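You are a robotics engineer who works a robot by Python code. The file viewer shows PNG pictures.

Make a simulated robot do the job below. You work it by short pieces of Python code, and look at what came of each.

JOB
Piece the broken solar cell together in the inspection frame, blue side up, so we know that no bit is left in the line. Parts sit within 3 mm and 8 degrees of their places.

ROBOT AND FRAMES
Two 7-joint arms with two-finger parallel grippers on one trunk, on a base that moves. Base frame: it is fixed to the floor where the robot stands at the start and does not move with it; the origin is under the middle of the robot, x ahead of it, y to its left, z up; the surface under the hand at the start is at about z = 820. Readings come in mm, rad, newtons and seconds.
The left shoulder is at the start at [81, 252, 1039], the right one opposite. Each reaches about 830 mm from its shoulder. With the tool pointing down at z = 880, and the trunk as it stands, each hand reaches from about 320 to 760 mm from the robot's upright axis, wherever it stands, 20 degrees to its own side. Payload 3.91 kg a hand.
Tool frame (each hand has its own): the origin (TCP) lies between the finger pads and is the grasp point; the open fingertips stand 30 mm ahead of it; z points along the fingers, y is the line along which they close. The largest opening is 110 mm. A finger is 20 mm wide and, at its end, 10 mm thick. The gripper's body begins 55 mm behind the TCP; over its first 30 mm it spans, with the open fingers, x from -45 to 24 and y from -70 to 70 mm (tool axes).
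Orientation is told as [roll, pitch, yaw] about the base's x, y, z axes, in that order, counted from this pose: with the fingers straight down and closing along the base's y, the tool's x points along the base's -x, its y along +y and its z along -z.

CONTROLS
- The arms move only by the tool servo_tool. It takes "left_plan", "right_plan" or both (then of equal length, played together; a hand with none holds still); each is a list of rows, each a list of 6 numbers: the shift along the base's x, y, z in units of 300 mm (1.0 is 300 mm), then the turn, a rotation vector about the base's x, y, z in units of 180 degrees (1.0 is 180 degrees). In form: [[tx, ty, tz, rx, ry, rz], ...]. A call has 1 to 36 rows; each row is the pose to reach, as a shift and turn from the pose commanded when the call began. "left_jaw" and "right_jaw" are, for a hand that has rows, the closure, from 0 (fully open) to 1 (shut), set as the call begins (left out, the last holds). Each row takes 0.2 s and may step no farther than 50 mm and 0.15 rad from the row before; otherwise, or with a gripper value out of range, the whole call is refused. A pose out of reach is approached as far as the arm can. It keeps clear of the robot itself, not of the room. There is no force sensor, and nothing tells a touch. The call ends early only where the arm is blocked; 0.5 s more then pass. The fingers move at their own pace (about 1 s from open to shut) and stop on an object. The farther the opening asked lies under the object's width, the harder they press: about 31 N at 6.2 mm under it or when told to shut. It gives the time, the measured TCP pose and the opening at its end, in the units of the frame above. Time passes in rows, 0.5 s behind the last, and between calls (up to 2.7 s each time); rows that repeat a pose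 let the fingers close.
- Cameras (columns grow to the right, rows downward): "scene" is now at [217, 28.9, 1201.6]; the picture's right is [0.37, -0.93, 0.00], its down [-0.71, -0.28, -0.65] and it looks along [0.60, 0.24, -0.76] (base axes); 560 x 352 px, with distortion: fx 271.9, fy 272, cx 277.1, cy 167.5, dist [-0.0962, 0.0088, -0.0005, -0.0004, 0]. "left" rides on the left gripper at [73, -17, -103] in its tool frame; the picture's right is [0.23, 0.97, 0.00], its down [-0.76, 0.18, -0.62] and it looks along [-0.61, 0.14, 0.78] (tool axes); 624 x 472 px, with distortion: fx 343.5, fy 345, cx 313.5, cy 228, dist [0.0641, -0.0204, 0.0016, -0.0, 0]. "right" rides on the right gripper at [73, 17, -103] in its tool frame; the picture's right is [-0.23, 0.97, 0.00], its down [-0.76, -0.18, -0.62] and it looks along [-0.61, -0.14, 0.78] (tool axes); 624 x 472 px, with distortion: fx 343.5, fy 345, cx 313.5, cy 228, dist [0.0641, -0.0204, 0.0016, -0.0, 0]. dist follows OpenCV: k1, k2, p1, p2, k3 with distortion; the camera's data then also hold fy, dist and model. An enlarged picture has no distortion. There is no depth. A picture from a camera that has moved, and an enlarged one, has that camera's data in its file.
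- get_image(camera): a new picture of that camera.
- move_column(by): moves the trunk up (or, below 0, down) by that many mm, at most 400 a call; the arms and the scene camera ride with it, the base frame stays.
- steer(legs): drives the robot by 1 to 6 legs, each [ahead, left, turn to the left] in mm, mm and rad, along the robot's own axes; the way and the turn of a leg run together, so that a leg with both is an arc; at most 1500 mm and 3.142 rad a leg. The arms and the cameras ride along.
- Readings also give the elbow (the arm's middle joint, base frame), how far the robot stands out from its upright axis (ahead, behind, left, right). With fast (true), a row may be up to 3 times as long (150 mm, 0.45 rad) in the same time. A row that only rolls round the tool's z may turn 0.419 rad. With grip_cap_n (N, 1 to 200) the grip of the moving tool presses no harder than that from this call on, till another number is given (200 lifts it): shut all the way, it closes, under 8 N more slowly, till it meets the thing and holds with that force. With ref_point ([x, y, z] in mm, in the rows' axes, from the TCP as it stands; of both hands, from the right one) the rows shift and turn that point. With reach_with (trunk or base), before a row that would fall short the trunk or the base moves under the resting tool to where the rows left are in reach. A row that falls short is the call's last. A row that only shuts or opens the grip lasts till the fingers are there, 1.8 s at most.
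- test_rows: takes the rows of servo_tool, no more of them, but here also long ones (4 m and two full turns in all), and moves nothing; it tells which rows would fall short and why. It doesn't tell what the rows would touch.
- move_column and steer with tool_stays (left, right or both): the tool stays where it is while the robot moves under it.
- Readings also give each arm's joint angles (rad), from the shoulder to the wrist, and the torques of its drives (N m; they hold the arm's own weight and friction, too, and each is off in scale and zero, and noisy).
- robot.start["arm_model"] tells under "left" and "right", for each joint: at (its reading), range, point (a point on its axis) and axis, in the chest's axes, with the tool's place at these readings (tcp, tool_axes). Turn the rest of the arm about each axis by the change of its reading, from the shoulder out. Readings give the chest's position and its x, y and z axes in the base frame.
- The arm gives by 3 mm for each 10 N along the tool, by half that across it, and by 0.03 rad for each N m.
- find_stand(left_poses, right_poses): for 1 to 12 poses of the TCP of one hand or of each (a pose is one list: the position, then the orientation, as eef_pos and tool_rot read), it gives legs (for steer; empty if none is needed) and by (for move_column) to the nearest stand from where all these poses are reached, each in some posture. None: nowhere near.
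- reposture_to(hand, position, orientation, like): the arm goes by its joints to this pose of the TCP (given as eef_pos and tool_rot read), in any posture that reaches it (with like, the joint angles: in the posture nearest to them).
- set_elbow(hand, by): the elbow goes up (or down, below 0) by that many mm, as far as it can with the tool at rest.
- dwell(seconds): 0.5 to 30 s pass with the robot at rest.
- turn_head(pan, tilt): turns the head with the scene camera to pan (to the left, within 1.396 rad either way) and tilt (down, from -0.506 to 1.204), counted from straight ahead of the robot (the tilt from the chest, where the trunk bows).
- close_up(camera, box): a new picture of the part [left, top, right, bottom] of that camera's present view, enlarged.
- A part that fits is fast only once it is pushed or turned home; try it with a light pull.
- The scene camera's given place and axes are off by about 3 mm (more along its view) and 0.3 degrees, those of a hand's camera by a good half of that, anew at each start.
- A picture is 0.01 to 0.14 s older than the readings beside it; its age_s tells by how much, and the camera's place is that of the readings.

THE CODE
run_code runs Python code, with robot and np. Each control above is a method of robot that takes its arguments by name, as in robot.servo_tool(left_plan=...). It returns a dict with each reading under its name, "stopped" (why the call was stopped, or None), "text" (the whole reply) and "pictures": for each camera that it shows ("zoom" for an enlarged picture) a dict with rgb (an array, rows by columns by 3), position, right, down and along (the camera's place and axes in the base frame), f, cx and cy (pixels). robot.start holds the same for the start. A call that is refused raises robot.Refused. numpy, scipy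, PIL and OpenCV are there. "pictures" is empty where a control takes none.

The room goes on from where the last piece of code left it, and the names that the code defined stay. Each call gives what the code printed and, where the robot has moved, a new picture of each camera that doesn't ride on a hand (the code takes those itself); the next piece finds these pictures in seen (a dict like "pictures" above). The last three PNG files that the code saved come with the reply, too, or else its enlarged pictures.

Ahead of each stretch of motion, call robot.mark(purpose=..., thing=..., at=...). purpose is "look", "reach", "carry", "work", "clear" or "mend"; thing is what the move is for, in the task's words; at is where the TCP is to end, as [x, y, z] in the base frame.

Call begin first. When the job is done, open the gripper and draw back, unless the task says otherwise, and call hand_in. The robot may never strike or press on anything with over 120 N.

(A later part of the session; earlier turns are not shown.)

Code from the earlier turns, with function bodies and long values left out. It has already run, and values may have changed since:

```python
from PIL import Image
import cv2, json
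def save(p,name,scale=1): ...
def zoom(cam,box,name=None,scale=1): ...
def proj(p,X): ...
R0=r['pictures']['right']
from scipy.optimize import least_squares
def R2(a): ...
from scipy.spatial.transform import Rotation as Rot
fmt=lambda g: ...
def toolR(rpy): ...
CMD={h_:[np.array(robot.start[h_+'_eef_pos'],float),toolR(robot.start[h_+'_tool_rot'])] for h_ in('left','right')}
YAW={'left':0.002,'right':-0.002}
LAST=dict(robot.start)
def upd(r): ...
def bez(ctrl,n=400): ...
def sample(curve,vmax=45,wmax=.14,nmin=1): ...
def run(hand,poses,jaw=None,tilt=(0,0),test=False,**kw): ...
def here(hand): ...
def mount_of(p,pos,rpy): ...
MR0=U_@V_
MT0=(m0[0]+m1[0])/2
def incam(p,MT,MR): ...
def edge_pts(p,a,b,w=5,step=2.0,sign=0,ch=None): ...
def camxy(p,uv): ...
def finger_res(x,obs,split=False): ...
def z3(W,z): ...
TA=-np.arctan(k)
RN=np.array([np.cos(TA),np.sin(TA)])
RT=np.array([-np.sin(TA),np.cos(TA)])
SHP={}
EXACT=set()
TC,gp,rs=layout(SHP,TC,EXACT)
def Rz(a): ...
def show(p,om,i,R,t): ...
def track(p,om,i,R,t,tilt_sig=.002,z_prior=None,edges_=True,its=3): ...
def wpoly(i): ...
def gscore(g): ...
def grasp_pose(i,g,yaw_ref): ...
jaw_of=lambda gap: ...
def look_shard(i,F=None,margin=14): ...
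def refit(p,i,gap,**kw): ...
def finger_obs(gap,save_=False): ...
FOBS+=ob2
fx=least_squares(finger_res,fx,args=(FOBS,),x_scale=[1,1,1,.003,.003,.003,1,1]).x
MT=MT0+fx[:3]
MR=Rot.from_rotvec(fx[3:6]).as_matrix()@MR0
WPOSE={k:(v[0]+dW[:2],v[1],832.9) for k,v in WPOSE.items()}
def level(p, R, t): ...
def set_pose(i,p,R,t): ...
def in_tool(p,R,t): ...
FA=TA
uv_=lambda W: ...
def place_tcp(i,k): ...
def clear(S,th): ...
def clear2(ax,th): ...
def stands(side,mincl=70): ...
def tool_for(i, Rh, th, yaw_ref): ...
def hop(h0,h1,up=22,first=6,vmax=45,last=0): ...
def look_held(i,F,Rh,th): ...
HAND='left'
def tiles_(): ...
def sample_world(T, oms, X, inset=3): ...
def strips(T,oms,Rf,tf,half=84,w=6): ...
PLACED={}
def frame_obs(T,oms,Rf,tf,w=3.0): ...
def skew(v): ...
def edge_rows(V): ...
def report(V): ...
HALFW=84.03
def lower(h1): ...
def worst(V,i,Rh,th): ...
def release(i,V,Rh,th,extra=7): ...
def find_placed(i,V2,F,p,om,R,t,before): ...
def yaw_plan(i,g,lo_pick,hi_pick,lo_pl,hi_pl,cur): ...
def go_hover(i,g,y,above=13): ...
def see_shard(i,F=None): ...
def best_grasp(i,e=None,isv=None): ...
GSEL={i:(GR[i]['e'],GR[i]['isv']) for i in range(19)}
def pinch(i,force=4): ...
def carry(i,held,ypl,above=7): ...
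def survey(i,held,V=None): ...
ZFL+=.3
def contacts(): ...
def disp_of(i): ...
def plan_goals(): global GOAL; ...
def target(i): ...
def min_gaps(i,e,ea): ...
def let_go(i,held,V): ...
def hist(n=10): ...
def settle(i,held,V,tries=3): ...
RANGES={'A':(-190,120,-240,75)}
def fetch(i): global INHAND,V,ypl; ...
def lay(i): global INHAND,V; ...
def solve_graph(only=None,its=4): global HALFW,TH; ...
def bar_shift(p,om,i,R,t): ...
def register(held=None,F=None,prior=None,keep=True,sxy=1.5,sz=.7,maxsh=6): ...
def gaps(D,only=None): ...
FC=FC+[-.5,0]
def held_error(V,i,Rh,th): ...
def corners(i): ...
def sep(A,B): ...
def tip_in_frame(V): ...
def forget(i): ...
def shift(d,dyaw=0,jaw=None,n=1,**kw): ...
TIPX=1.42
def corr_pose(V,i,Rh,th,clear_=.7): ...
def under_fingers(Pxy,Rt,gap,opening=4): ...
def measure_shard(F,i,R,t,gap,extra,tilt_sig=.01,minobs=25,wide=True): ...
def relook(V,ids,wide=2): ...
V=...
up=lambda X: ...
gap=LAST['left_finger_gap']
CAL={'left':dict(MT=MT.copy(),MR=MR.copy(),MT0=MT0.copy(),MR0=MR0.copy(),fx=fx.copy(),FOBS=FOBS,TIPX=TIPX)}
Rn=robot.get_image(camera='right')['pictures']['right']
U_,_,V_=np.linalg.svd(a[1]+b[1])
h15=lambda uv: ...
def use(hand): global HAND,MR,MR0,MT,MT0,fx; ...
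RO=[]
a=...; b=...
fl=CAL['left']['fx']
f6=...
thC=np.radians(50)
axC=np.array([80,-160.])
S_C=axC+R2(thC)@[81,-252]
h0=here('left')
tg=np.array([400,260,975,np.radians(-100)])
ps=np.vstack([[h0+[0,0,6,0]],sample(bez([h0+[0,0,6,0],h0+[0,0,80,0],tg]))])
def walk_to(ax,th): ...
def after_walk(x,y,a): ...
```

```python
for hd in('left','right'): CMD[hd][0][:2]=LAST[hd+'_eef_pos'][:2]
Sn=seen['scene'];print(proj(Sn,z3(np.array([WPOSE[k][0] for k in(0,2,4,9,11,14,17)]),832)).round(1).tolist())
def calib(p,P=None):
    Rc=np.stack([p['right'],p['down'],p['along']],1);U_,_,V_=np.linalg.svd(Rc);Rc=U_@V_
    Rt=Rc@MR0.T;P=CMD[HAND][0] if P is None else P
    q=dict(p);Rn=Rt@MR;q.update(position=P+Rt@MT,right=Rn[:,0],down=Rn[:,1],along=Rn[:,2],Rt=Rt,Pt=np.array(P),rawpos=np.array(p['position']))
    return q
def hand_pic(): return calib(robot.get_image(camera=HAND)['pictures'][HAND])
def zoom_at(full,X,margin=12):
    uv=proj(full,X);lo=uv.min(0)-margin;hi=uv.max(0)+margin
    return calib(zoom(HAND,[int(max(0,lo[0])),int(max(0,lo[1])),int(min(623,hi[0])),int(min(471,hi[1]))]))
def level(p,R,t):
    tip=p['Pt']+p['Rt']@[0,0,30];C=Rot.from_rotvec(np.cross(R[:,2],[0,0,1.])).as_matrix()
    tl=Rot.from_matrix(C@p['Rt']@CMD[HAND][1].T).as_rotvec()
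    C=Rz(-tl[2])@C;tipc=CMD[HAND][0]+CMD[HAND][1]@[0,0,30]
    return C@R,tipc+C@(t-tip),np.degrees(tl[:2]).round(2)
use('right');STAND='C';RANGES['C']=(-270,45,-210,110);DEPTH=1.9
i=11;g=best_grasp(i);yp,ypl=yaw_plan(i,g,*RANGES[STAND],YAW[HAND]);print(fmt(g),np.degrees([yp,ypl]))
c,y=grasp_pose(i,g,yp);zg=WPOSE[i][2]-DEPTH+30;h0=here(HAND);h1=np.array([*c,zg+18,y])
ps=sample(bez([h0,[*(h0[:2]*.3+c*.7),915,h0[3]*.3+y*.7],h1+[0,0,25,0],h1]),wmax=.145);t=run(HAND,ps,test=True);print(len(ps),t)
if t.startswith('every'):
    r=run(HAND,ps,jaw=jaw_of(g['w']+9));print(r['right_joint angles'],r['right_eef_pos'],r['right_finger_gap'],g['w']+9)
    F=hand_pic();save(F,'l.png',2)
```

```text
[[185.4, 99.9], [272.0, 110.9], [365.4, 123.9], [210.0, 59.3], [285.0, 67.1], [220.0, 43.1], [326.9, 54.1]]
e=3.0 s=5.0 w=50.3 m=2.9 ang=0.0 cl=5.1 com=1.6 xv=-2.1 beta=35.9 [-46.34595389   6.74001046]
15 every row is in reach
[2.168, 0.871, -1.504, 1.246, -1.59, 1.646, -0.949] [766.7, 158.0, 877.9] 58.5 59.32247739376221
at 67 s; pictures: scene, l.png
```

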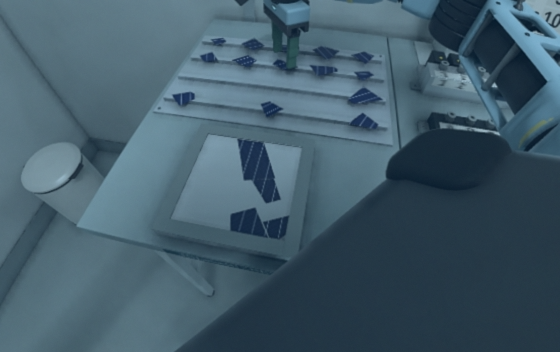

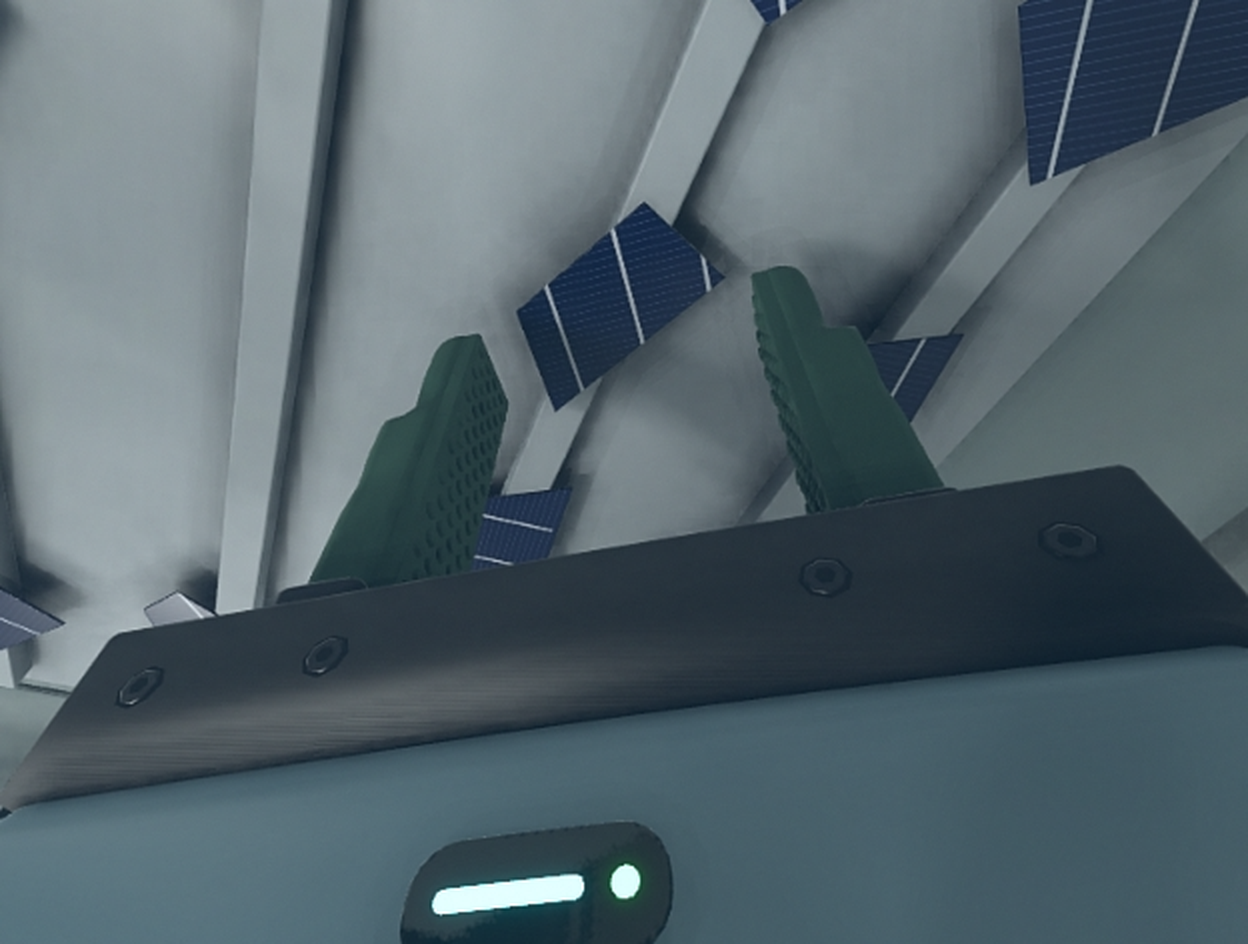

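```python
def finger_obs(gap,save_=False):
    out=[];F_=incam(F,MT,MR);near=-1 if HAND=='left' else 1
    for s in(-1,1):
        y=s*gap/2;uv=proj(F_,[[12,y-4,31],[12,y+4,31],[-12,y-4,31],[-12,y+4,31],[-12,y,18],[12,y+s*10,30]])
        p=zoom(HAND,[int(uv[:,0].min()-4),int(uv[:,1].min()-4),int(uv[:,0].max()+4),int(uv[:,1].max()+4)]);q=incam(p,MT,MR);y=s*(gap/2+fx[6]);wv=10-fx[7];im=np.asarray(p['rgb']).astype(np.uint8).copy()
        for k,(A,B) in enumerate([((-8,y,30),(8.5,y,30)),((-wv,y,20),(-wv,y,28.5)),((wv,y+s*.9,30),(wv,y+s*2.8,30))]):
            if s==near and k==1: continue
            if s==near and k==0: A=(7.2,y,30);B=(9,y,30)
            a,b=proj(q,[A,B]);pts,st=edge_pts(p,a,b,w=12,step=1.5);out.append((gap,s,k,camxy(p,pts)))
            for u in pts: cv2.circle(im,(int(round(u[0])),int(round(u[1]))),0,(255,0,0),-1)
        if save_: Image.fromarray(im).save(f'f{s+1}.png')
    return out
ob=finger_obs(58.5,True)
for gtry in(58.5,58.9,59.3,59.7): print(gtry,finger_res(fx,[(gtry,*o[1:]) for o in ob],True).round(2).tolist())
p,om,R,t=see_shard(11);Image.fromarray(show(p,om,11,R,t)[100:-100,100:-100]).save('m.png');print((F['rawpos']-F['position']).round(2))
```

```text
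58.5 [[-0.28, -0.29], [-0.27, -0.28], [0.01, 0.0], [0.26, 0.26], [0.01, 0.02]]
58.9 [[-0.1, -0.1], [-0.1, -0.11], [0.01, 0.0], [0.05, 0.05], [0.01, 0.02]]
59.3 [[0.08, 0.08], [0.06, 0.05], [0.01, 0.0], [-0.16, -0.16], [0.01, 0.02]]
59.7 [[0.26, 0.26], [0.23, 0.22], [0.01, 0.0], [-0.37, -0.37], [0.01, 0.02]]
11 {'d': [-0.41, 0.47, 1.59], 'da': -0.05, 'tooltilt': [-0.23, -0.43], 'z': 834.49} {'n': [27, 121, 0], 'rms': [0.002, 0.004, None], 'sz': 0.08, 'tilt': [0.16, 0.33], 'snap': 0.008, 'nf': 21, 'dTC': (0.17, 0.01), 'dshape': 1.0, 'bars': [18.55, 18.39], 'alledges': True}
[-0.86 -3.35 -5.03]
at 67 s; pictures: f0.png, f2.png, m.png
```

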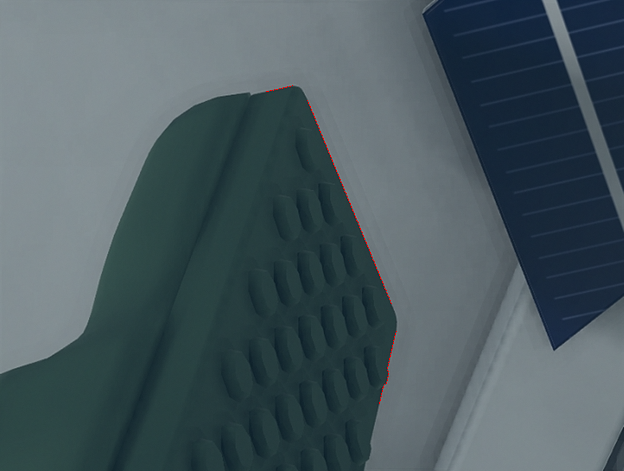

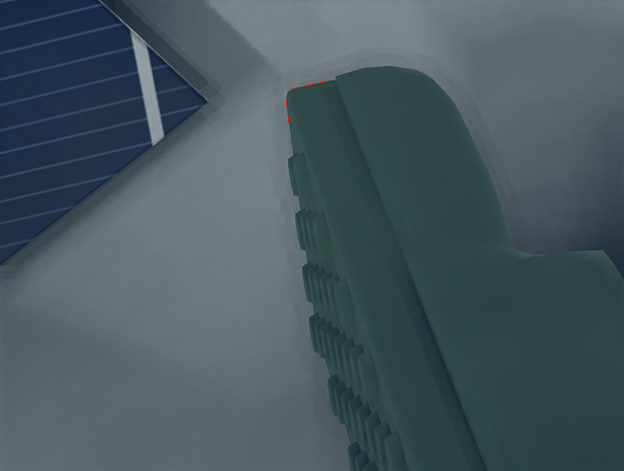

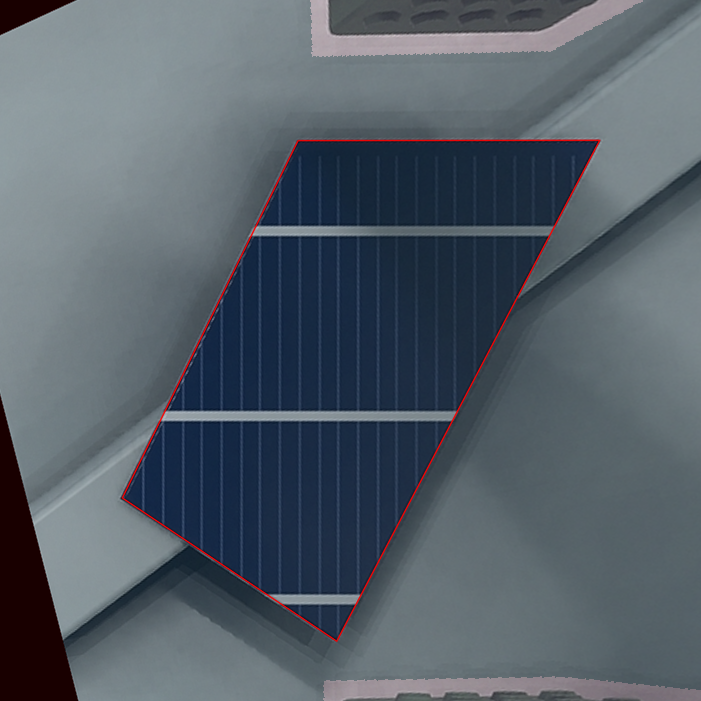

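```python
ZFL_L=ZFL;ZFL=ZFL+1.3
for k in WPOSE:
    if k!=11: WPOSE[k]=(WPOSE[k][0],WPOSE[k][1],834.2)
CON=contacts();print(plan_goals(),min_gaps(11,np.zeros(2),0),GOAL[11].round(2))
INHAND=pinch(11)
if INHAND and abs(LAST['right_finger_gap']-best_grasp(11)['w'])<1.8:
    INHAND,V=carry(11,INHAND,ypl,above=8);save(V['_T'][2],'l.png',2);print(LAST['right_joint angles'])
```

```text
0.37075066677140356 (0.68, 0.81) [-0.2  -0.74  0.  ]
pinch e=3.0 s=5.0 w=50.1 m=3.8 ang=0.0 cl=4.8 com=1.1 xv=-1.2 beta=36.9 | down [0.14, 0.23, -1.02] | gap 49.5 [0.003, 0.004, 0.037] [0.13, 0.19] depth 2.04
    [[-26.1, -25.1, 28.1], [0.4, 24.9, 28.0], [21.8, 10.6, 27.8], [4.1, -25.1, 27.9]]
  t 71.5 slip 0.08 [0.002, 0.005, 0.07] frame [ 0.5   1.84 -0.74] yaw -0.20 sd [0.04 0.04 0.08] edges {2: (11, -0.19), 3: (6, 0.01)} shards {6: [-0.03, 0.01, 0.04], 5: [-0.1, 0.01, 0.15], 1: [0.01, -0.01, -0.04]}
     {'e': [-0.54, -2.0], 'ea': 0.12, 'clear': 7.03, 'top': 2.0, 'drop': 12.46} worst 2.13
[2.199, 0.777, -1.51, 2.431, -1.485, 1.611, -0.611]
at 71 s; pictures: scene, l.png
```

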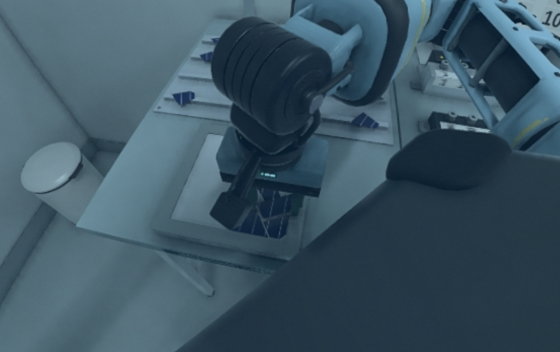

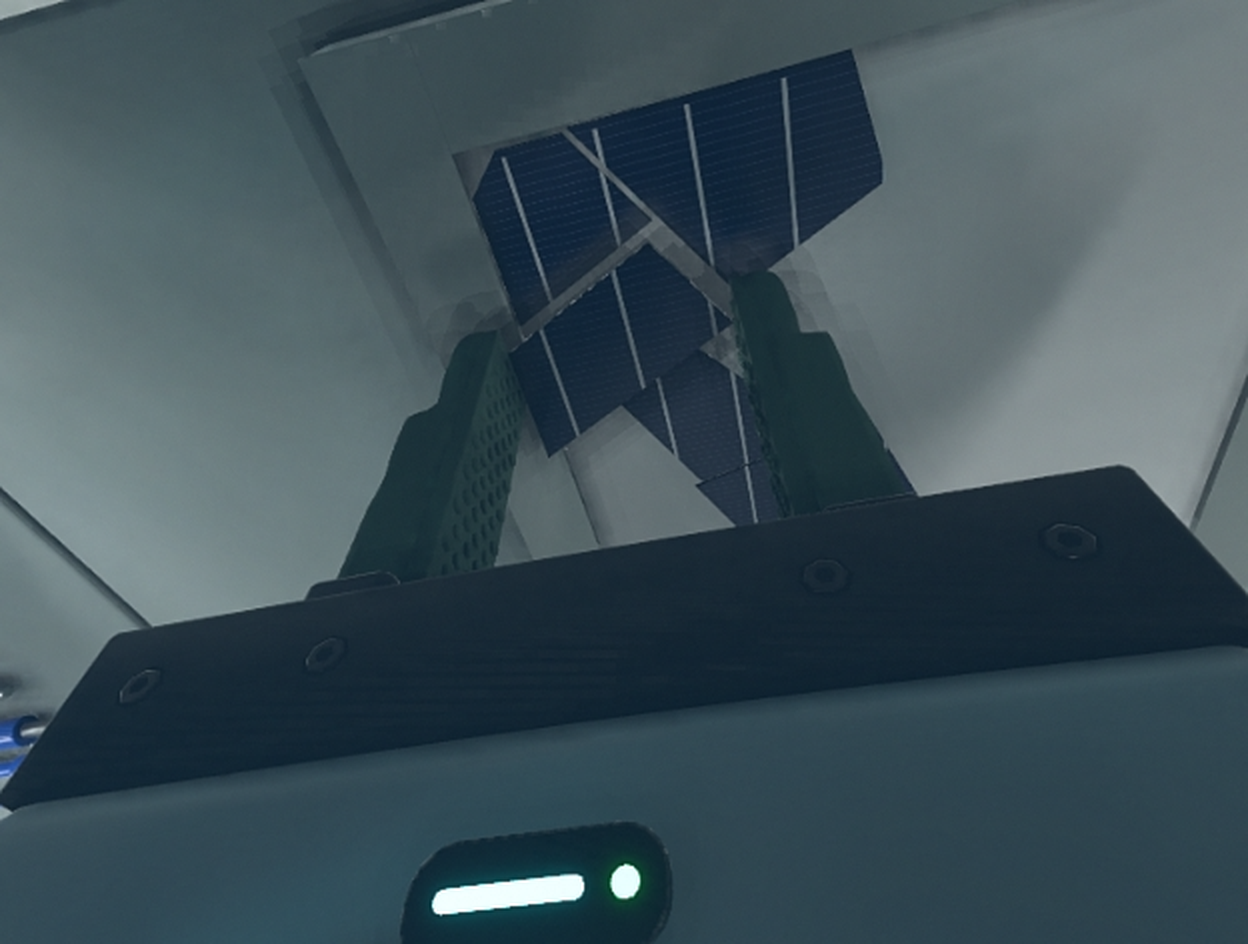

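```python
def settle(i,held,V,tries=4):
    h1,inf=corr_pose(V,i,*held);lower(h1)
    for k in range(tries+1):
        held,V=survey(i,held,V);h1,inf=corr_pose(V,i,*held);e,ea,*_=held_error(V,i,*held);hard,soft=min_gaps(i,e,ea);h0_,s0_=min_gaps(i,np.zeros(2),0)
        Q=(SHP[i]@R2(ea+GOAL[i][2]).T+TC[i]+GOAL[i][:2]+e);ps=min([sep(Q,corners(j)) for j in PLACED]+[HALFW-np.abs(Q).max()])
        print('     gaps',hard,soft,'of',h0_,s0_,'outline',round(ps,2))
        ok=ps>min(.2,h0_*.4) and soft>min(.3,s0_*.45) and .2<inf['clear']<1.8 and len(V['sh'])>0
        if ok or k==tries: return held,V,ok
        h0=here(HAND);run(HAND,np.array([h0+(h1-h0)*.85]))
ok=lay(11);FC=FC+[.3,1.2];ZFL-=.4
```

```text
t 72.4 slip 0.02 [0.002, 0.004, 0.091] frame [ 0.11 -1.05 -0.55] yaw -0.27 sd [0.04 0.03 0.07] edges {2: (12, -0.14), 3: (5, 0.02)} shards {6: [-0.01, 0.01, 0.01], 5: [-0.09, 0.01, 0.13], 1: [0.01, -0.01, -0.04]}
     {'e': [-0.01, 0.95], 'ea': 0.17, 'clear': 1.3, 'top': 2.0, 'drop': 6.75} worst 1.02
     gaps 0.27 0.33 of 0.74 0.81 outline 0.11
  t 72.8 slip 0.0 [0.002, 0.004, 0.069] frame [-0.12  0.24 -0.12] yaw -0.13 sd [0.03 0.03 0.07] edges {2: (12, -0.11), 3: (5, 0.03)} shards {6: [-0.01, 0.01, 0.0], 5: [-0.08, 0.0, 0.12], 1: [0.01, -0.01, -0.03]}
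     {'e': [0.01, 0.03], 'ea': 0.18, 'clear': 1.02, 'top': 2.0, 'drop': 6.49} worst 0.13
     gaps 0.74 0.72 of 0.76 0.81 outline 0.41
PLACED 11: err [ 0.04 -0.  ] yaw 0.03 z 0.03 tilt [-0.03  0.03] | before [0.01 0.03] 0.18 | edge check [-0.01 -0.13] 43 gaps (0.81, 0.79)
at 73 s; pictures: scene, z1.png
```

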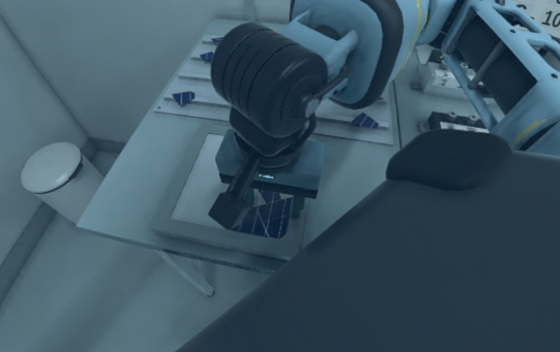

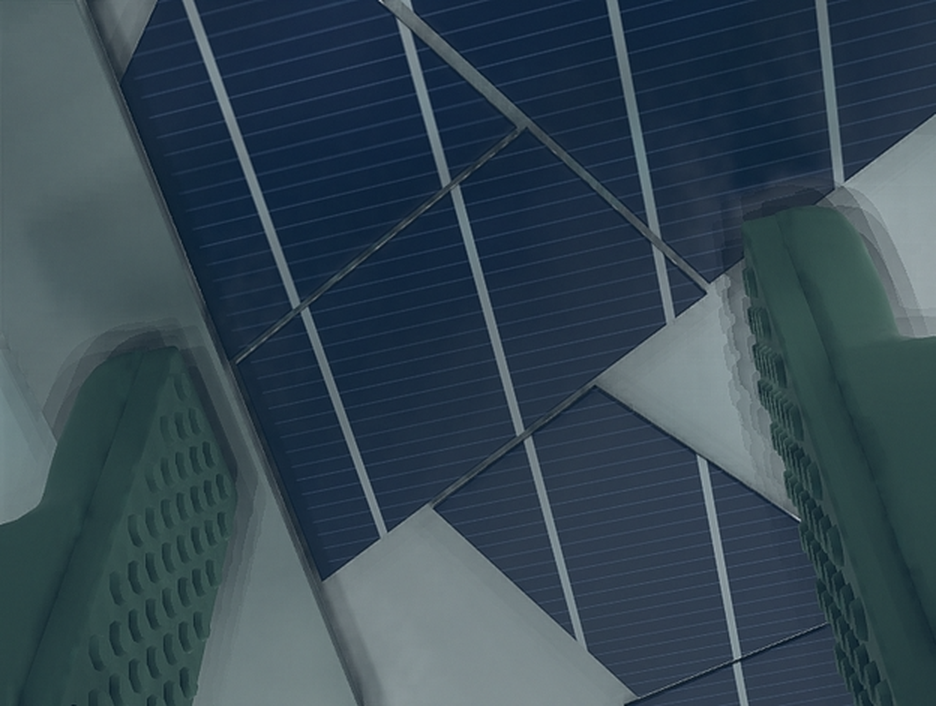

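```python
def settle(i,held,V,tries=4):
    global FC,ZFL
    h1,inf=corr_pose(V,i,*held);d=V['t']-V['t0'];h1[:3]-=np.clip(.35*d,-.5,.5)*[1,1,0];lower(h1)
    for k in range(tries+1):
        held,V=survey(i,held,V);h1,inf=corr_pose(V,i,*held);e,ea,*_=held_error(V,i,*held);hard,soft=min_gaps(i,e,ea);h0_,s0_=min_gaps(i,np.zeros(2),0)
        Q=(SHP[i]@R2(ea+GOAL[i][2]).T+TC[i]+GOAL[i][:2]+e);ps=min([sep(Q,corners(j)) for j in PLACED]+[HALFW-np.abs(Q).max()])
        print('     gaps',hard,soft,'of',h0_,s0_,'outline',round(ps,2))
        ok=ps>min(.2,h0_*.35) and soft>min(.3,s0_*.45) and .2<inf['clear']<1.8 and len(V['sh'])>0
        if ok or k==tries: FC=FC+.4*(V['t'][:2]-FC);ZFL+=.4*(V['t'][2]-ZFL);return held,V,ok
        h0=here(HAND);run(HAND,np.array([h0+(h1-h0)*.85]))
_see=see_shard
def see_shard(i,F=None):
    global CON
    o=_see(i,F);CON=contacts();return o
fetch(17) and lay(17)
```

```text
== 17 [ -98. -132.]
17 {'d': [-0.4, 1.18, 0.69], 'da': -0.06, 'tooltilt': [-0.19, 0.55], 'z': 834.89} {'n': [51, 202, 0], 'rms': [0.003, 0.003, None], 'sz': 0.04, 'tilt': [0.3, -0.04], 'snap': 0.018, 'nf': 28, 'dTC': (0.11, -0.02), 'dshape': 0.94, 'bars': [18.51, 18.53], 'alledges': True}
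pinch e=0.0 s=11.5 w=51.7 m=10.0 ang=0.0 cl=7.1 com=16.4 xv=-0.0 beta=-16.1 | down [0.06, -0.26, -1.0] | gap 51.3 [0.004, 0.003, 0.034] [0.07, 0.09] depth 1.75
    [[-11.7, 25.7, 28.2], [35.8, 25.6, 28.2], [48.9, -2.8, 28.2], [-0.2, -26.0, 28.4]]
  t 81.9 slip 0.08 [0.002, 0.003, 0.03] frame [-0.05  0.7  -0.28] yaw -0.17 sd [0.03 0.03 0.06] edges {1: (6, -0.09), 2: (11, -0.03), 3: (8, 0.03)} shards {1: [0.05, 0.03, 0.09], 5: [-0.02, -0.04, -0.13], 11: [-0.06, -0.08, -0.17], 6: [-0.02, -0.02, -0.02], 7: [-0.0, 0.01, 0.08]}
     {'e': [0.0, -0.61], 'ea': 0.3, 'clear': 7.9, 'top': 0.06, 'drop': 11.06} worst 0.78
  t 82.7 slip 0.0 [0.003, 0.004, 0.048] frame [-0.99 -0.12 -0.26] yaw -0.30 sd [0.03 0.03 0.06] edges {1: (7, -0.08), 2: (10, -0.01), 3: (8, 0.05)} shards {1: [0.05, 0.03, 0.08], 5: [-0.02, -0.03, -0.13], 11: [0.0, -0.01, -0.03], 7: [-0.0, 0.01, 0.06]}
     {'e': [1.06, -0.39], 'ea': -0.19, 'clear': 0.97, 'top': 0.06, 'drop': 4.12} worst 1.24
     gaps -0.2 0.15 of 0.69 0.86 outline -0.4
  t 83.1 slip 0.0 [0.002, 0.003, 0.042] frame [ 0.48 -0.32 -0.18] yaw -0.24 sd [0.03 0.03 0.06] edges {1: (6, -0.06), 2: (10, -0.0), 3: (8, 0.05)} shards {1: [0.05, 0.03, 0.08], 5: [-0.03, -0.05, -0.14], 11: [-0.02, -0.02, -0.06], 7: [0.0, 0.01, 0.05]}
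     {'e': [-0.27, 0.39], 'ea': -0.16, 'clear': 0.96, 'top': 0.06, 'drop': 4.11} worst 0.55
     gaps 0.66 0.43 of 0.69 0.86 outline 0.63
PLACED 17: err [-0.24  0.42] yaw -0.19 z 0.12 tilt [ 0.   -0.05] | before [-0.27  0.39] -0.16 | edge check [0.03 0.04] 111 gaps (0.69, 0.4)
at 84 s; pictures: scene, m.png, z1.png
```

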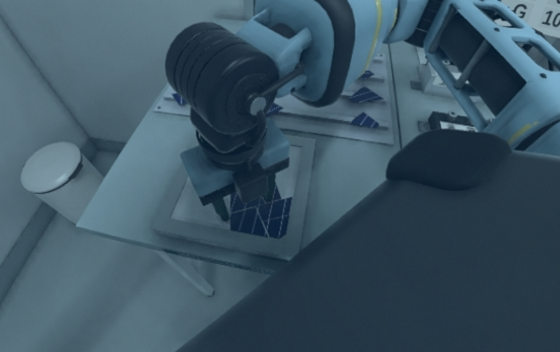

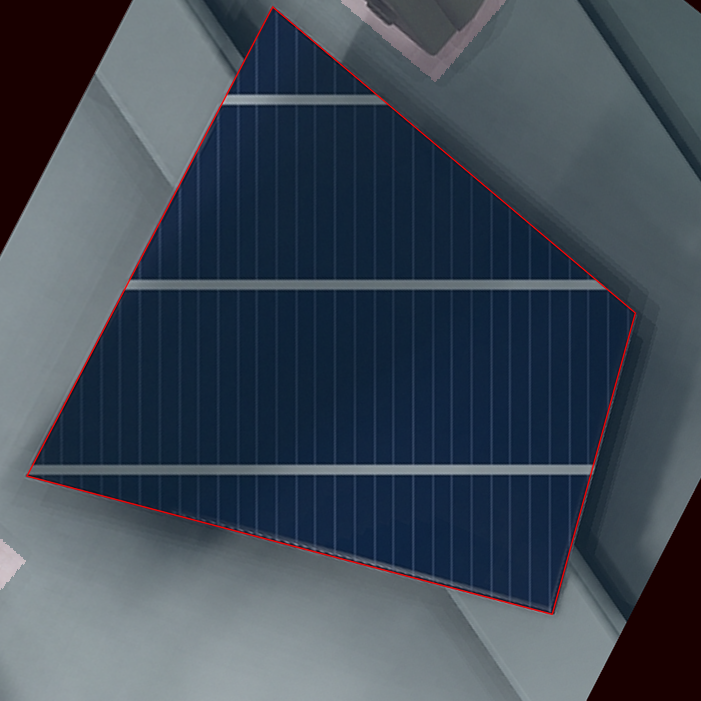

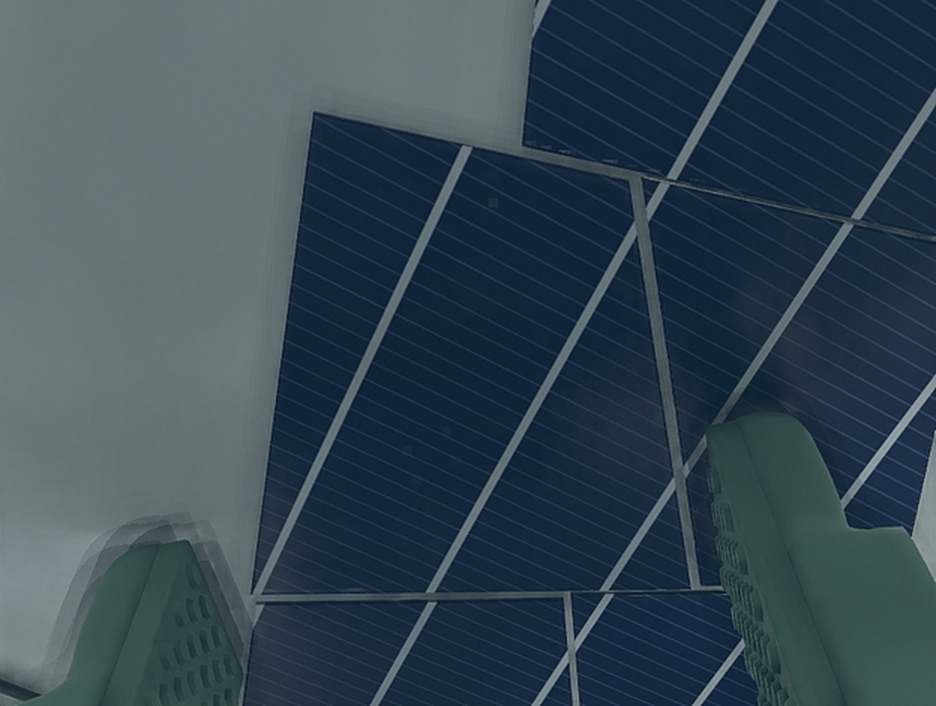

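```python
fetch(13) and lay(13)
```

```text
== 13 [ -65. -172.]
13 {'d': [-0.81, 0.76, 0.24], 'da': -0.36, 'tooltilt': [0.1, -0.1], 'z': 834.44} {'n': [21, 84, 0], 'rms': [0.001, 0.002, None], 'sz': 0.1, 'tilt': [0.07, 0.09], 'snap': 0.009, 'nf': 20, 'dTC': (-0.56, 0.06), 'dshape': 0.71, 'bars': [18.52], 'alledges': True}
pinch e=1.0 s=19.5 w=32.4 m=2.9 ang=0.0 cl=2.1 com=-11.0 xv=7.1 beta=17.3 | down [-0.27, -0.42, -0.89] | gap 32.1 [0.001, 0.002, 0.032] [0.09, -0.06] depth 2.35
    [[-27.3, 1.5, 27.7], [-19.7, 16.0, 27.7], [15.9, 16.0, 27.6], [6.9, -16.4, 27.7]]
  t 91.8 slip 0.08 [0.0, 0.003, 0.062] frame [-0.26  1.37 -0.39] yaw -0.19 sd [0.03 0.03 0.05] edges {0: (3, -0.08), 1: (8, -0.1), 3: (5, -0.03)} shards {11: [0.15, 0.0, 0.19], 7: [-0.0, 0.03, -0.03], 17: [-0.08, 0.05, -0.09], 3: [0.0, -0.02, 0.02]}
     {'e': [0.3, -1.45], 'ea': 0.04, 'clear': 6.01, 'top': 2.0, 'drop': 11.71} worst 1.49
  t 92.6 slip 0.01 [0.001, 0.002, 0.076] frame [-0.71 -0.65  0.32] yaw -0.18 sd [0.03 0.03 0.05] edges {0: (2, -0.09), 1: (6, -0.06), 3: (5, -0.02)} shards {11: [0.15, -0.0, 0.17], 7: [-0.01, 0.02, -0.02], 3: [-0.0, -0.02, 0.02]}
     {'e': [0.84, 0.08], 'ea': 0.13, 'clear': 0.4, 'top': 2.0, 'drop': 6.09} worst 0.88
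     gaps 0.17 -0.01 of 0.75 0.86 outline 0.12
  t 92.9 slip 0.01 [0.001, 0.003, 0.073] frame [-0.59 -0.11  0.25] yaw -0.18 sd [0.03 0.03 0.04] edges {0: (2, -0.1), 1: (6, -0.04), 3: (5, -0.02)} shards {11: [0.12, -0.0, 0.15], 7: [-0.0, 0.02, -0.02], 3: [-0.0, -0.01, 0.01]}
     {'e': [0.72, 0.03], 'ea': 0.14, 'clear': 0.4, 'top': 2.0, 'drop': 6.09} worst 0.75
     gaps 0.31 0.12 of 0.74 0.86 outline 0.26
  t 93.3 slip 0.01 [0.001, 0.003, 0.073] frame [ 0.43  0.21 -0.75] yaw -0.23 sd [0.03 0.03 0.04] edges {0: (1, -0.07), 1: (7, -0.05), 3: (5, -0.01)} shards {11: [0.11, -0.0, 0.13], 7: [-0.01, 0.02, -0.02], 17: [-0.15, 0.1, -0.16], 3: [0.0, -0.01, 0.01]}
     {'e': [-0.26, -0.15], 'ea': 0.14, 'clear': 1.39, 'top': 2.0, 'drop': 7.09} worst 0.33
     gaps 0.41 1.11 of 0.74 0.86 outline 0.44
PLACED 13: err [-0.37 -0.12] yaw -0.23 z 0.14 tilt [0.01 0.06] | before [-0.26 -0.15] 0.14 | edge check [0.1  0.03] 54 gaps (0.34, 1.21)
at 94 s; pictures: scene, m.png, z1.png
```

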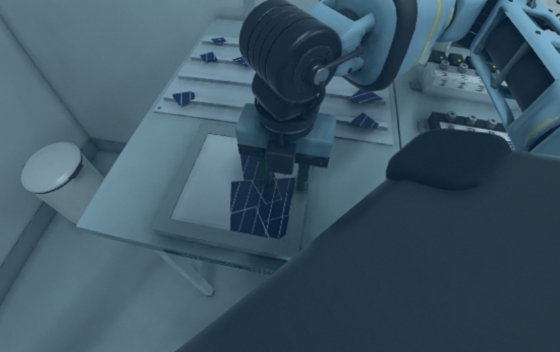

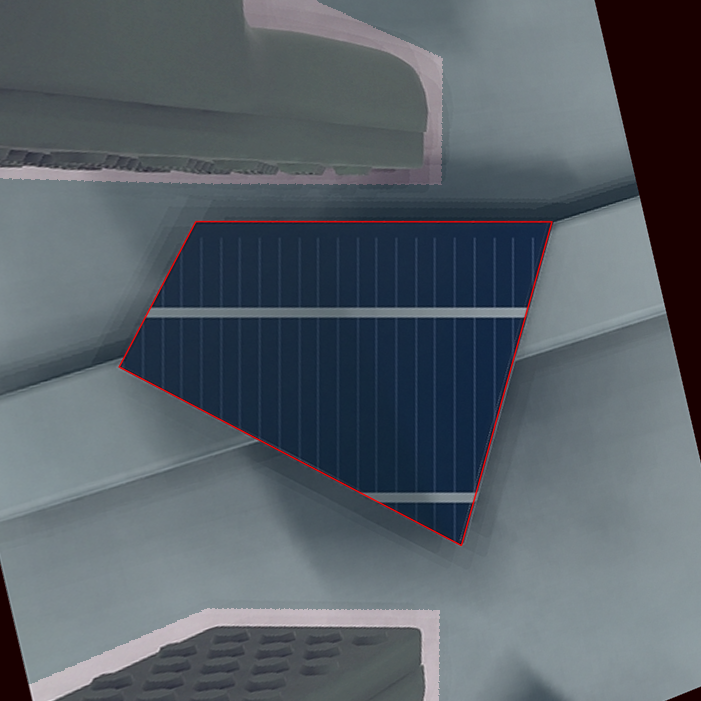

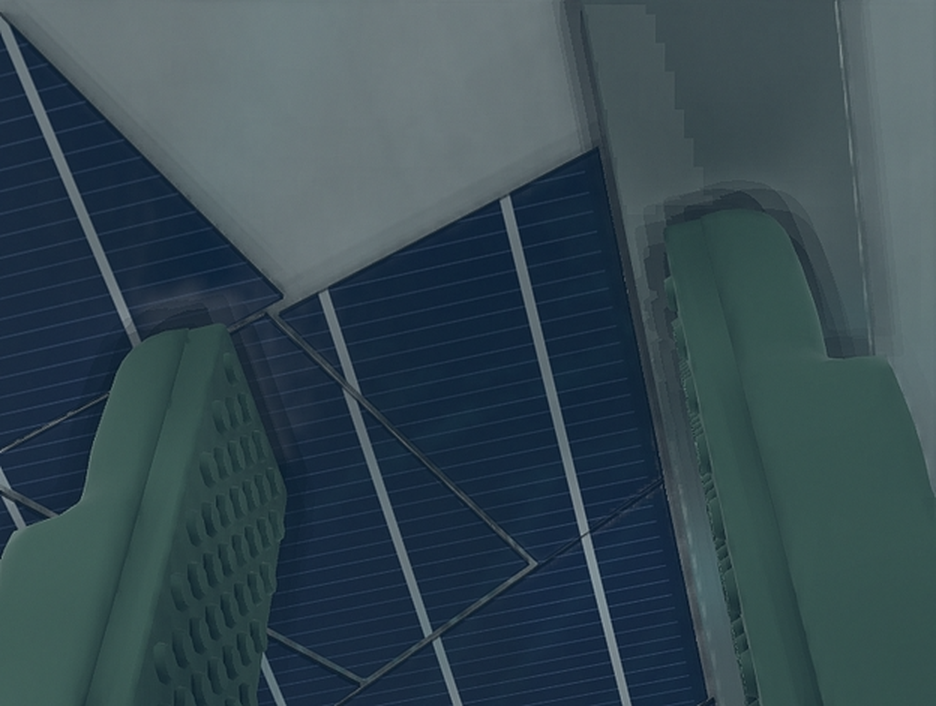

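```python
TIPX=1.8;GSEL[10]=(1,True)
fetch(10) and lay(10)
```

```text
== 10 [ -42. -172.]
10 {'d': [1.38, -0.41, -0.79], 'da': -0.29, 'tooltilt': [-0.18, -0.16], 'z': 833.41} {'n': [36, 160, 0], 'rms': [0.002, 0.003, None], 'sz': 0.07, 'tilt': [0.14, 0.17], 'snap': 0.008, 'nf': 24, 'dTC': (-0.86, 0.04), 'dshape': 0.77, 'bars': [18.55], 'alledges': True}
pinch e=1.0 s=14.5 w=45.4 m=2.7 ang=0.0 cl=2.4 com=-6.5 xv=7.3 beta=40.0 | down [-0.12, 0.71, 0.71] | gap 45.0 [0.003, 0.003, 0.036] [0.17, 0.32] depth 1.45
    [[-23.6, -8.4, 28.7], [-15.2, 22.4, 28.6], [26.9, 22.5, 28.4], [6.7, -22.9, 28.6]]
  t 104.3 slip 0.08 [0.001, 0.005, 0.069] frame [-0.37  0.87  0.27] yaw -0.14 sd [0.03 0.03 0.04] edges {0: (17, -0.09), 1: (9, -0.09), 3: (2, -0.13)} shards {13: [0.08, 0.01, 0.1], 7: [-0.03, 0.01, -0.03], 5: [0.02, 0.0, 0.03], 3: [0.02, -0.01, 0.03]}
     {'e': [0.44, -0.7], 'ea': 0.2, 'clear': 4.95, 'top': 2.0, 'drop': 10.11} worst 0.91
  t 105.0 slip 0.01 [0.001, 0.004, 0.046] frame [-0.17 -0.89 -0.89] yaw -0.24 sd [0.03 0.02 0.04] edges {0: (17, -0.08), 1: (9, -0.08), 3: (1, -0.13)} shards {13: [0.06, 0.01, 0.07], 7: [-0.03, 0.01, -0.03], 5: [0.02, -0.0, 0.03], 3: [0.01, -0.01, 0.03]}
     {'e': [0.42, 0.61], 'ea': -0.21, 'clear': 1.6, 'top': 2.0, 'drop': 6.77} worst 0.83
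     gaps 0.49 0.21 of 0.91 0.92 outline 0.3
  t 105.7 slip 0.0 [0.002, 0.005, 0.046] frame [0.16 0.43 0.1 ] yaw -0.17 sd [0.03 0.02 0.04] edges {0: (17, -0.07), 1: (8, -0.07), 3: (1, -0.11)} shards {13: [0.03, 0.0, 0.03], 7: [-0.03, 0.01, -0.03], 5: [0.02, -0.0, 0.04], 3: [0.02, -0.01, 0.02]}
     {'e': [-0.23, -0.39], 'ea': -0.21, 'clear': 0.63, 'top': 2.0, 'drop': 5.81} worst 0.57
     gaps 0.55 1.21 of 0.91 0.92 outline 0.49
PLACED 10: err [-0.12 -0.12] yaw 0.0 z 0.05 tilt [ 0.03 -0.08] | before [-0.23 -0.39] -0.21 | edge check [0.07 0.03] 72 gaps (0.81, 1.08)
at 106 s; pictures: scene, m.png, z1.png
```

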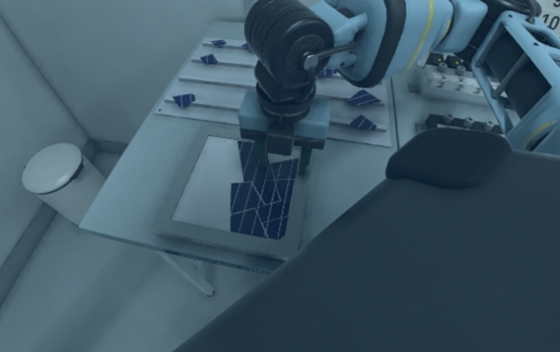

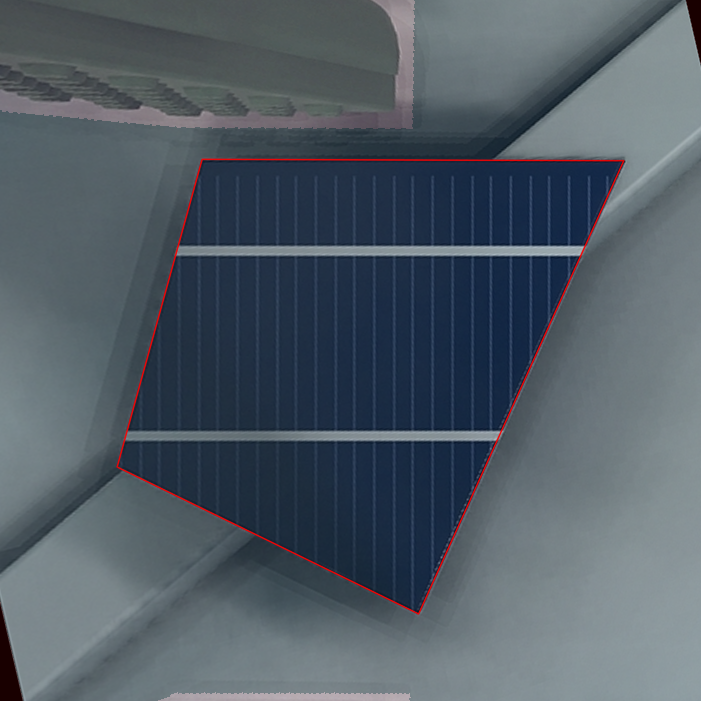

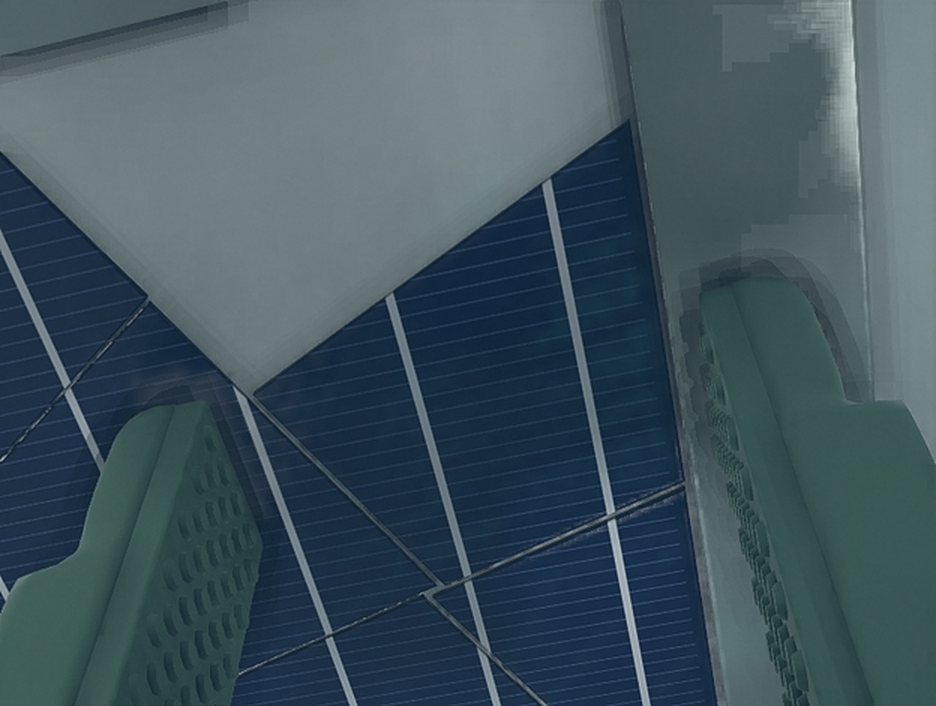

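```python
def nominal_fit(i):
    P=SHP[i]+TC[i];out={}
    for j in range(19):
        if j!=i:
            s=sep(P,SHP[j]+TC[j])
            if s<2.5 and any({a,b}=={i,j} for a,b,_,_ in CON): out[f"{j}{'' if j in EXACT else '?'}"]=round(float(s),2)
    if np.abs(P).max()>80: out['border']=round(float(83-np.abs(P).max()),2)
    return out
def see_shard(i,F=None):
    global CON
    o=_see(i,F);CON=contacts();nf=nominal_fit(i);print('   fits',nf)
    if any((v<-.35 or v>1.3) for k,v in nf.items() if '?' not in k): raise RuntimeError('outline does not fit: line alias?')
    return o
print({i:nominal_fit(i) for i in PLACED})
fetch(12) and lay(12)
```

```text
{1: {'6': 0.4, '11': 0.33, '17': 0.44, '18?': -0.87, 'border': 0.22}, 6: {'1': 0.4, '11': 0.16, 'border': 0.11}, 5: {'7': 0.34, '11': 0.39, '13': 0.53, '17': 0.21}, 7: {'3': 0.38, '5': 0.34, '8?': 0.4, '10': 0.31, '12?': 0.14, '13': 0.45, '17': 0.39}, 3: {'7': 0.38, '8?': 0.23, '9?': -0.19, '12?': -0.23, 'border': 0.29}, 11: {'1': 0.33, '5': 0.39, '6': 0.16, '13': 0.52, '17': 0.46, 'border': 0.17}, 17: {'1': 0.44, '5': 0.21, '7': 0.39, '8?': 0.82, '11': 0.46, '15': 0.33, '18?': -0.33}, 13: {'5': 0.53, '7': 0.45, '10': 0.35, '11': 0.52, 'border': 0.14}, 10: {'7': 0.31, '12?': -0.39, '13': 0.35, 'border': 0.08}}
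== 12 [-77. -82.]
12 {'d': [-0.62, 0.89, -0.31], 'da': 0.01, 'tooltilt': [-0.09, 0.07], 'z': 833.89} {'n': [37, 169, 0], 'rms': [0.003, 0.002, None], 'sz': 0.05, 'tilt': [0.23, -0.06], 'snap': 0.026, 'nf': 18, 'dTC': (0.17, 0.01), 'dshape': 0.61, 'bars': [18.41, 18.3], 'alledges': True}
   fits {'3': 0.29, '7': 0.26, '10': 0.35, 'border': 0.25}
pinch e=2.0 s=37.5 w=38.0 m=9.9 ang=0.0 cl=6.4 com=-13.6 xv=0.1 beta=4.7 | down [0.92, 0.11, -0.47] | gap 38.2 [0.002, 0.002, 0.029] [0.15, -0.1] depth 2.27
    [[-45.7, 1.2, 27.8], [-45.8, 10.9, 27.8], [-37.9, 18.8, 27.7], [18.5, 18.8, 27.6], [-0.2, -19.2, 27.8]]
  t 113.8 slip 0.05 [0.001, 0.002, 0.09] frame [ 0.78 -0.15  0.88] yaw -0.12 sd [0.02 0.02 0.04] edges {0: (4, -0.12), 2: (6, 0.01), 3: (8, -0.06)} shards {3: [-0.01, 0.02, 0.05], 10: [-0.05, -0.24, -0.29], 7: [-0.02, -0.04, -0.07], 5: [-0.03, -0.05, -0.09], 17: [0.05, 0.02, 0.06], 11: [-0.03, -0.02, -0.03]}
     {'e': [-0.56, 0.45], 'ea': 0.4, 'clear': 4.52, 'top': 2.0, 'drop': 10.47} worst 0.95
  t 114.5 slip 0.01 [0.001, 0.002, 0.095] frame [-0.46  0.33 -0.43] yaw -0.19 sd [0.02 0.02 0.04] edges {0: (4, -0.09), 2: (6, 0.01), 3: (7, -0.06)} shards {3: [-0.01, 0.02, 0.02], 10: [-0.04, -0.22, -0.27], 7: [-0.02, -0.04, -0.07], 5: [-0.03, -0.05, -0.08], 17: [0.04, 0.03, 0.05], 11: [-0.02, -0.02, -0.03]}
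     {'e': [0.19, -0.17], 'ea': -0.11, 'clear': 1.15, 'top': 2.0, 'drop': 7.11} worst 0.32
     gaps 0.78 9.0 of 0.87 9.0 outline 0.82
PLACED 12: err [-0.    0.22] yaw -0.12 z 0.09 tilt [0.02 0.01] | before [ 0.19 -0.17] -0.11 | edge check [-0.    0.15] 81 gaps (0.67, 9.0)
at 115 s; pictures: scene, m.png, z1.png
```

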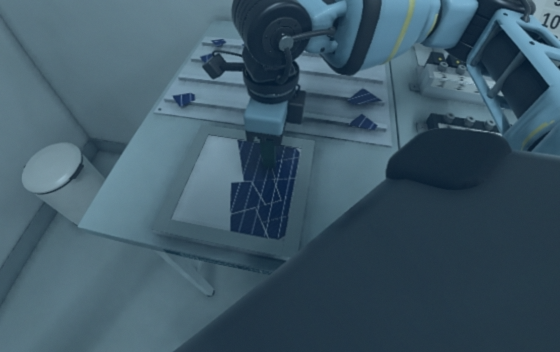

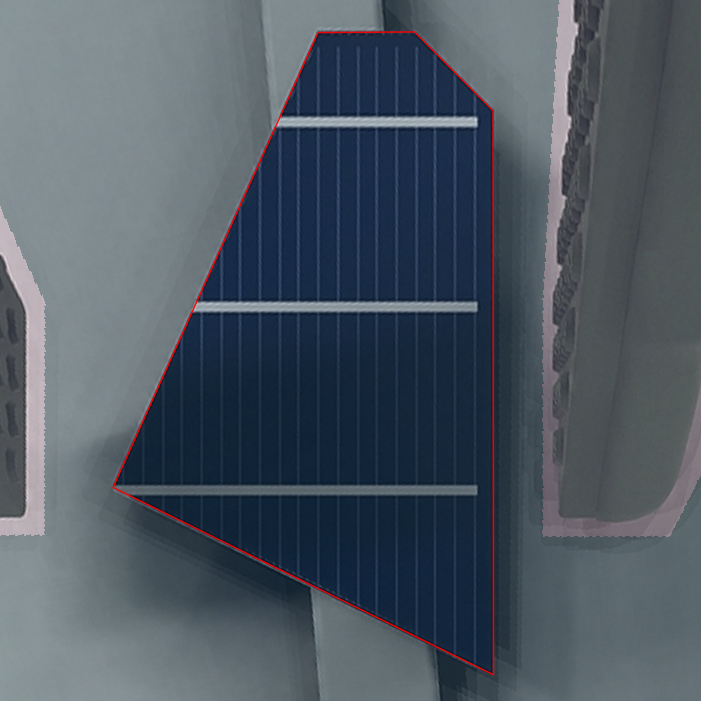

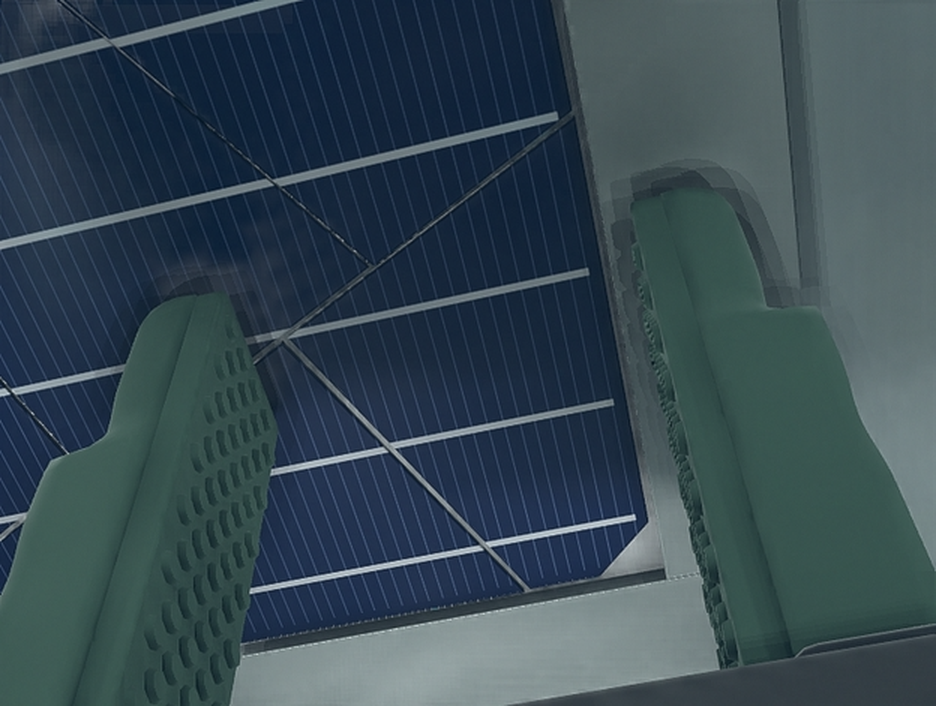

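```python
G0=.38;plan_goals()
fetch(18) and lay(18)
```

```text
== 18 [-114.   30.]
18 {'d': [-0.63, 0.86, 0.16], 'da': -0.32, 'tooltilt': [0.08, 0.22], 'z': 834.36} {'n': [32, 144, 0], 'rms': [0.001, 0.004, None], 'sz': 0.06, 'tilt': [0.13, 0.17], 'snap': 0.023, 'nf': 21, 'dTC': (-0.39, 0.03), 'dshape': 1.13, 'bars': [18.33, 18.46], 'alledges': True}
   fits {'0?': 0.21, '1': 0.35, '15': -0.04, '17': 0.44, 'border': 0.09}
pinch e=0.0 s=21.5 w=41.3 m=0.0 ang=7.2 cl=3.1 com=5.9 xv=-10.0 beta=-31.7 | down [0.26, -0.08, -0.7] | gap 41.2 [0.001, 0.004, 0.017] [0.05, -0.0] depth 1.73
    [[-21.5, 20.5, 28.2], [6.9, 20.4, 28.1], [21.9, -16.9, 28.3], [-23.6, -22.4, 28.4]]
  t 124.5 slip 0.05 [0.001, 0.004, 0.052] frame [ 2.51 -0.6   0.04] yaw -0.18 sd [0.04 0.03 0.06] edges {1: (1, -0.08), 2: (14, -0.02), 3: (14, 0.04)} shards {1: [-0.0, -0.01, 0.02], 11: [-0.07, 0.03, 0.06], 6: [0.04, -0.01, -0.04], 5: [0.39, -0.12, -0.38], 13: [-0.23, 0.07, 0.12]}
     {'e': [-2.38, 0.59], 'ea': 0.35, 'clear': 5.26, 'top': 2.0, 'drop': 10.62} worst 2.63
  t 125.4 slip 0.01 [0.001, 0.004, 0.05] frame [-0.78  0.   -0.61] yaw -0.18 sd [0.04 0.02 0.06] edges {1: (1, -0.07), 2: (17, -0.03), 3: (13, 0.03)} shards {1: [0.01, -0.01, 0.01], 11: [-0.06, 0.02, 0.05], 5: [0.43, -0.13, -0.42], 6: [0.03, -0.02, -0.05], 13: [-0.25, 0.09, 0.17]}
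     {'e': [0.26, 0.23], 'ea': -0.17, 'clear': 1.22, 'top': 2.0, 'drop': 6.61} worst 0.42
     gaps 0.79 0.4 of 0.65 0.7 outline 0.86
PLACED 18: err [0.25 0.22] yaw -0.18 z 0.09 tilt [-0.01 -0.06] | before [0.26 0.23] -0.17 | edge check [ 0.01 -0.01] 75 gaps (0.78, 0.41)
at 126 s; pictures: scene, m.png, z1.png
```

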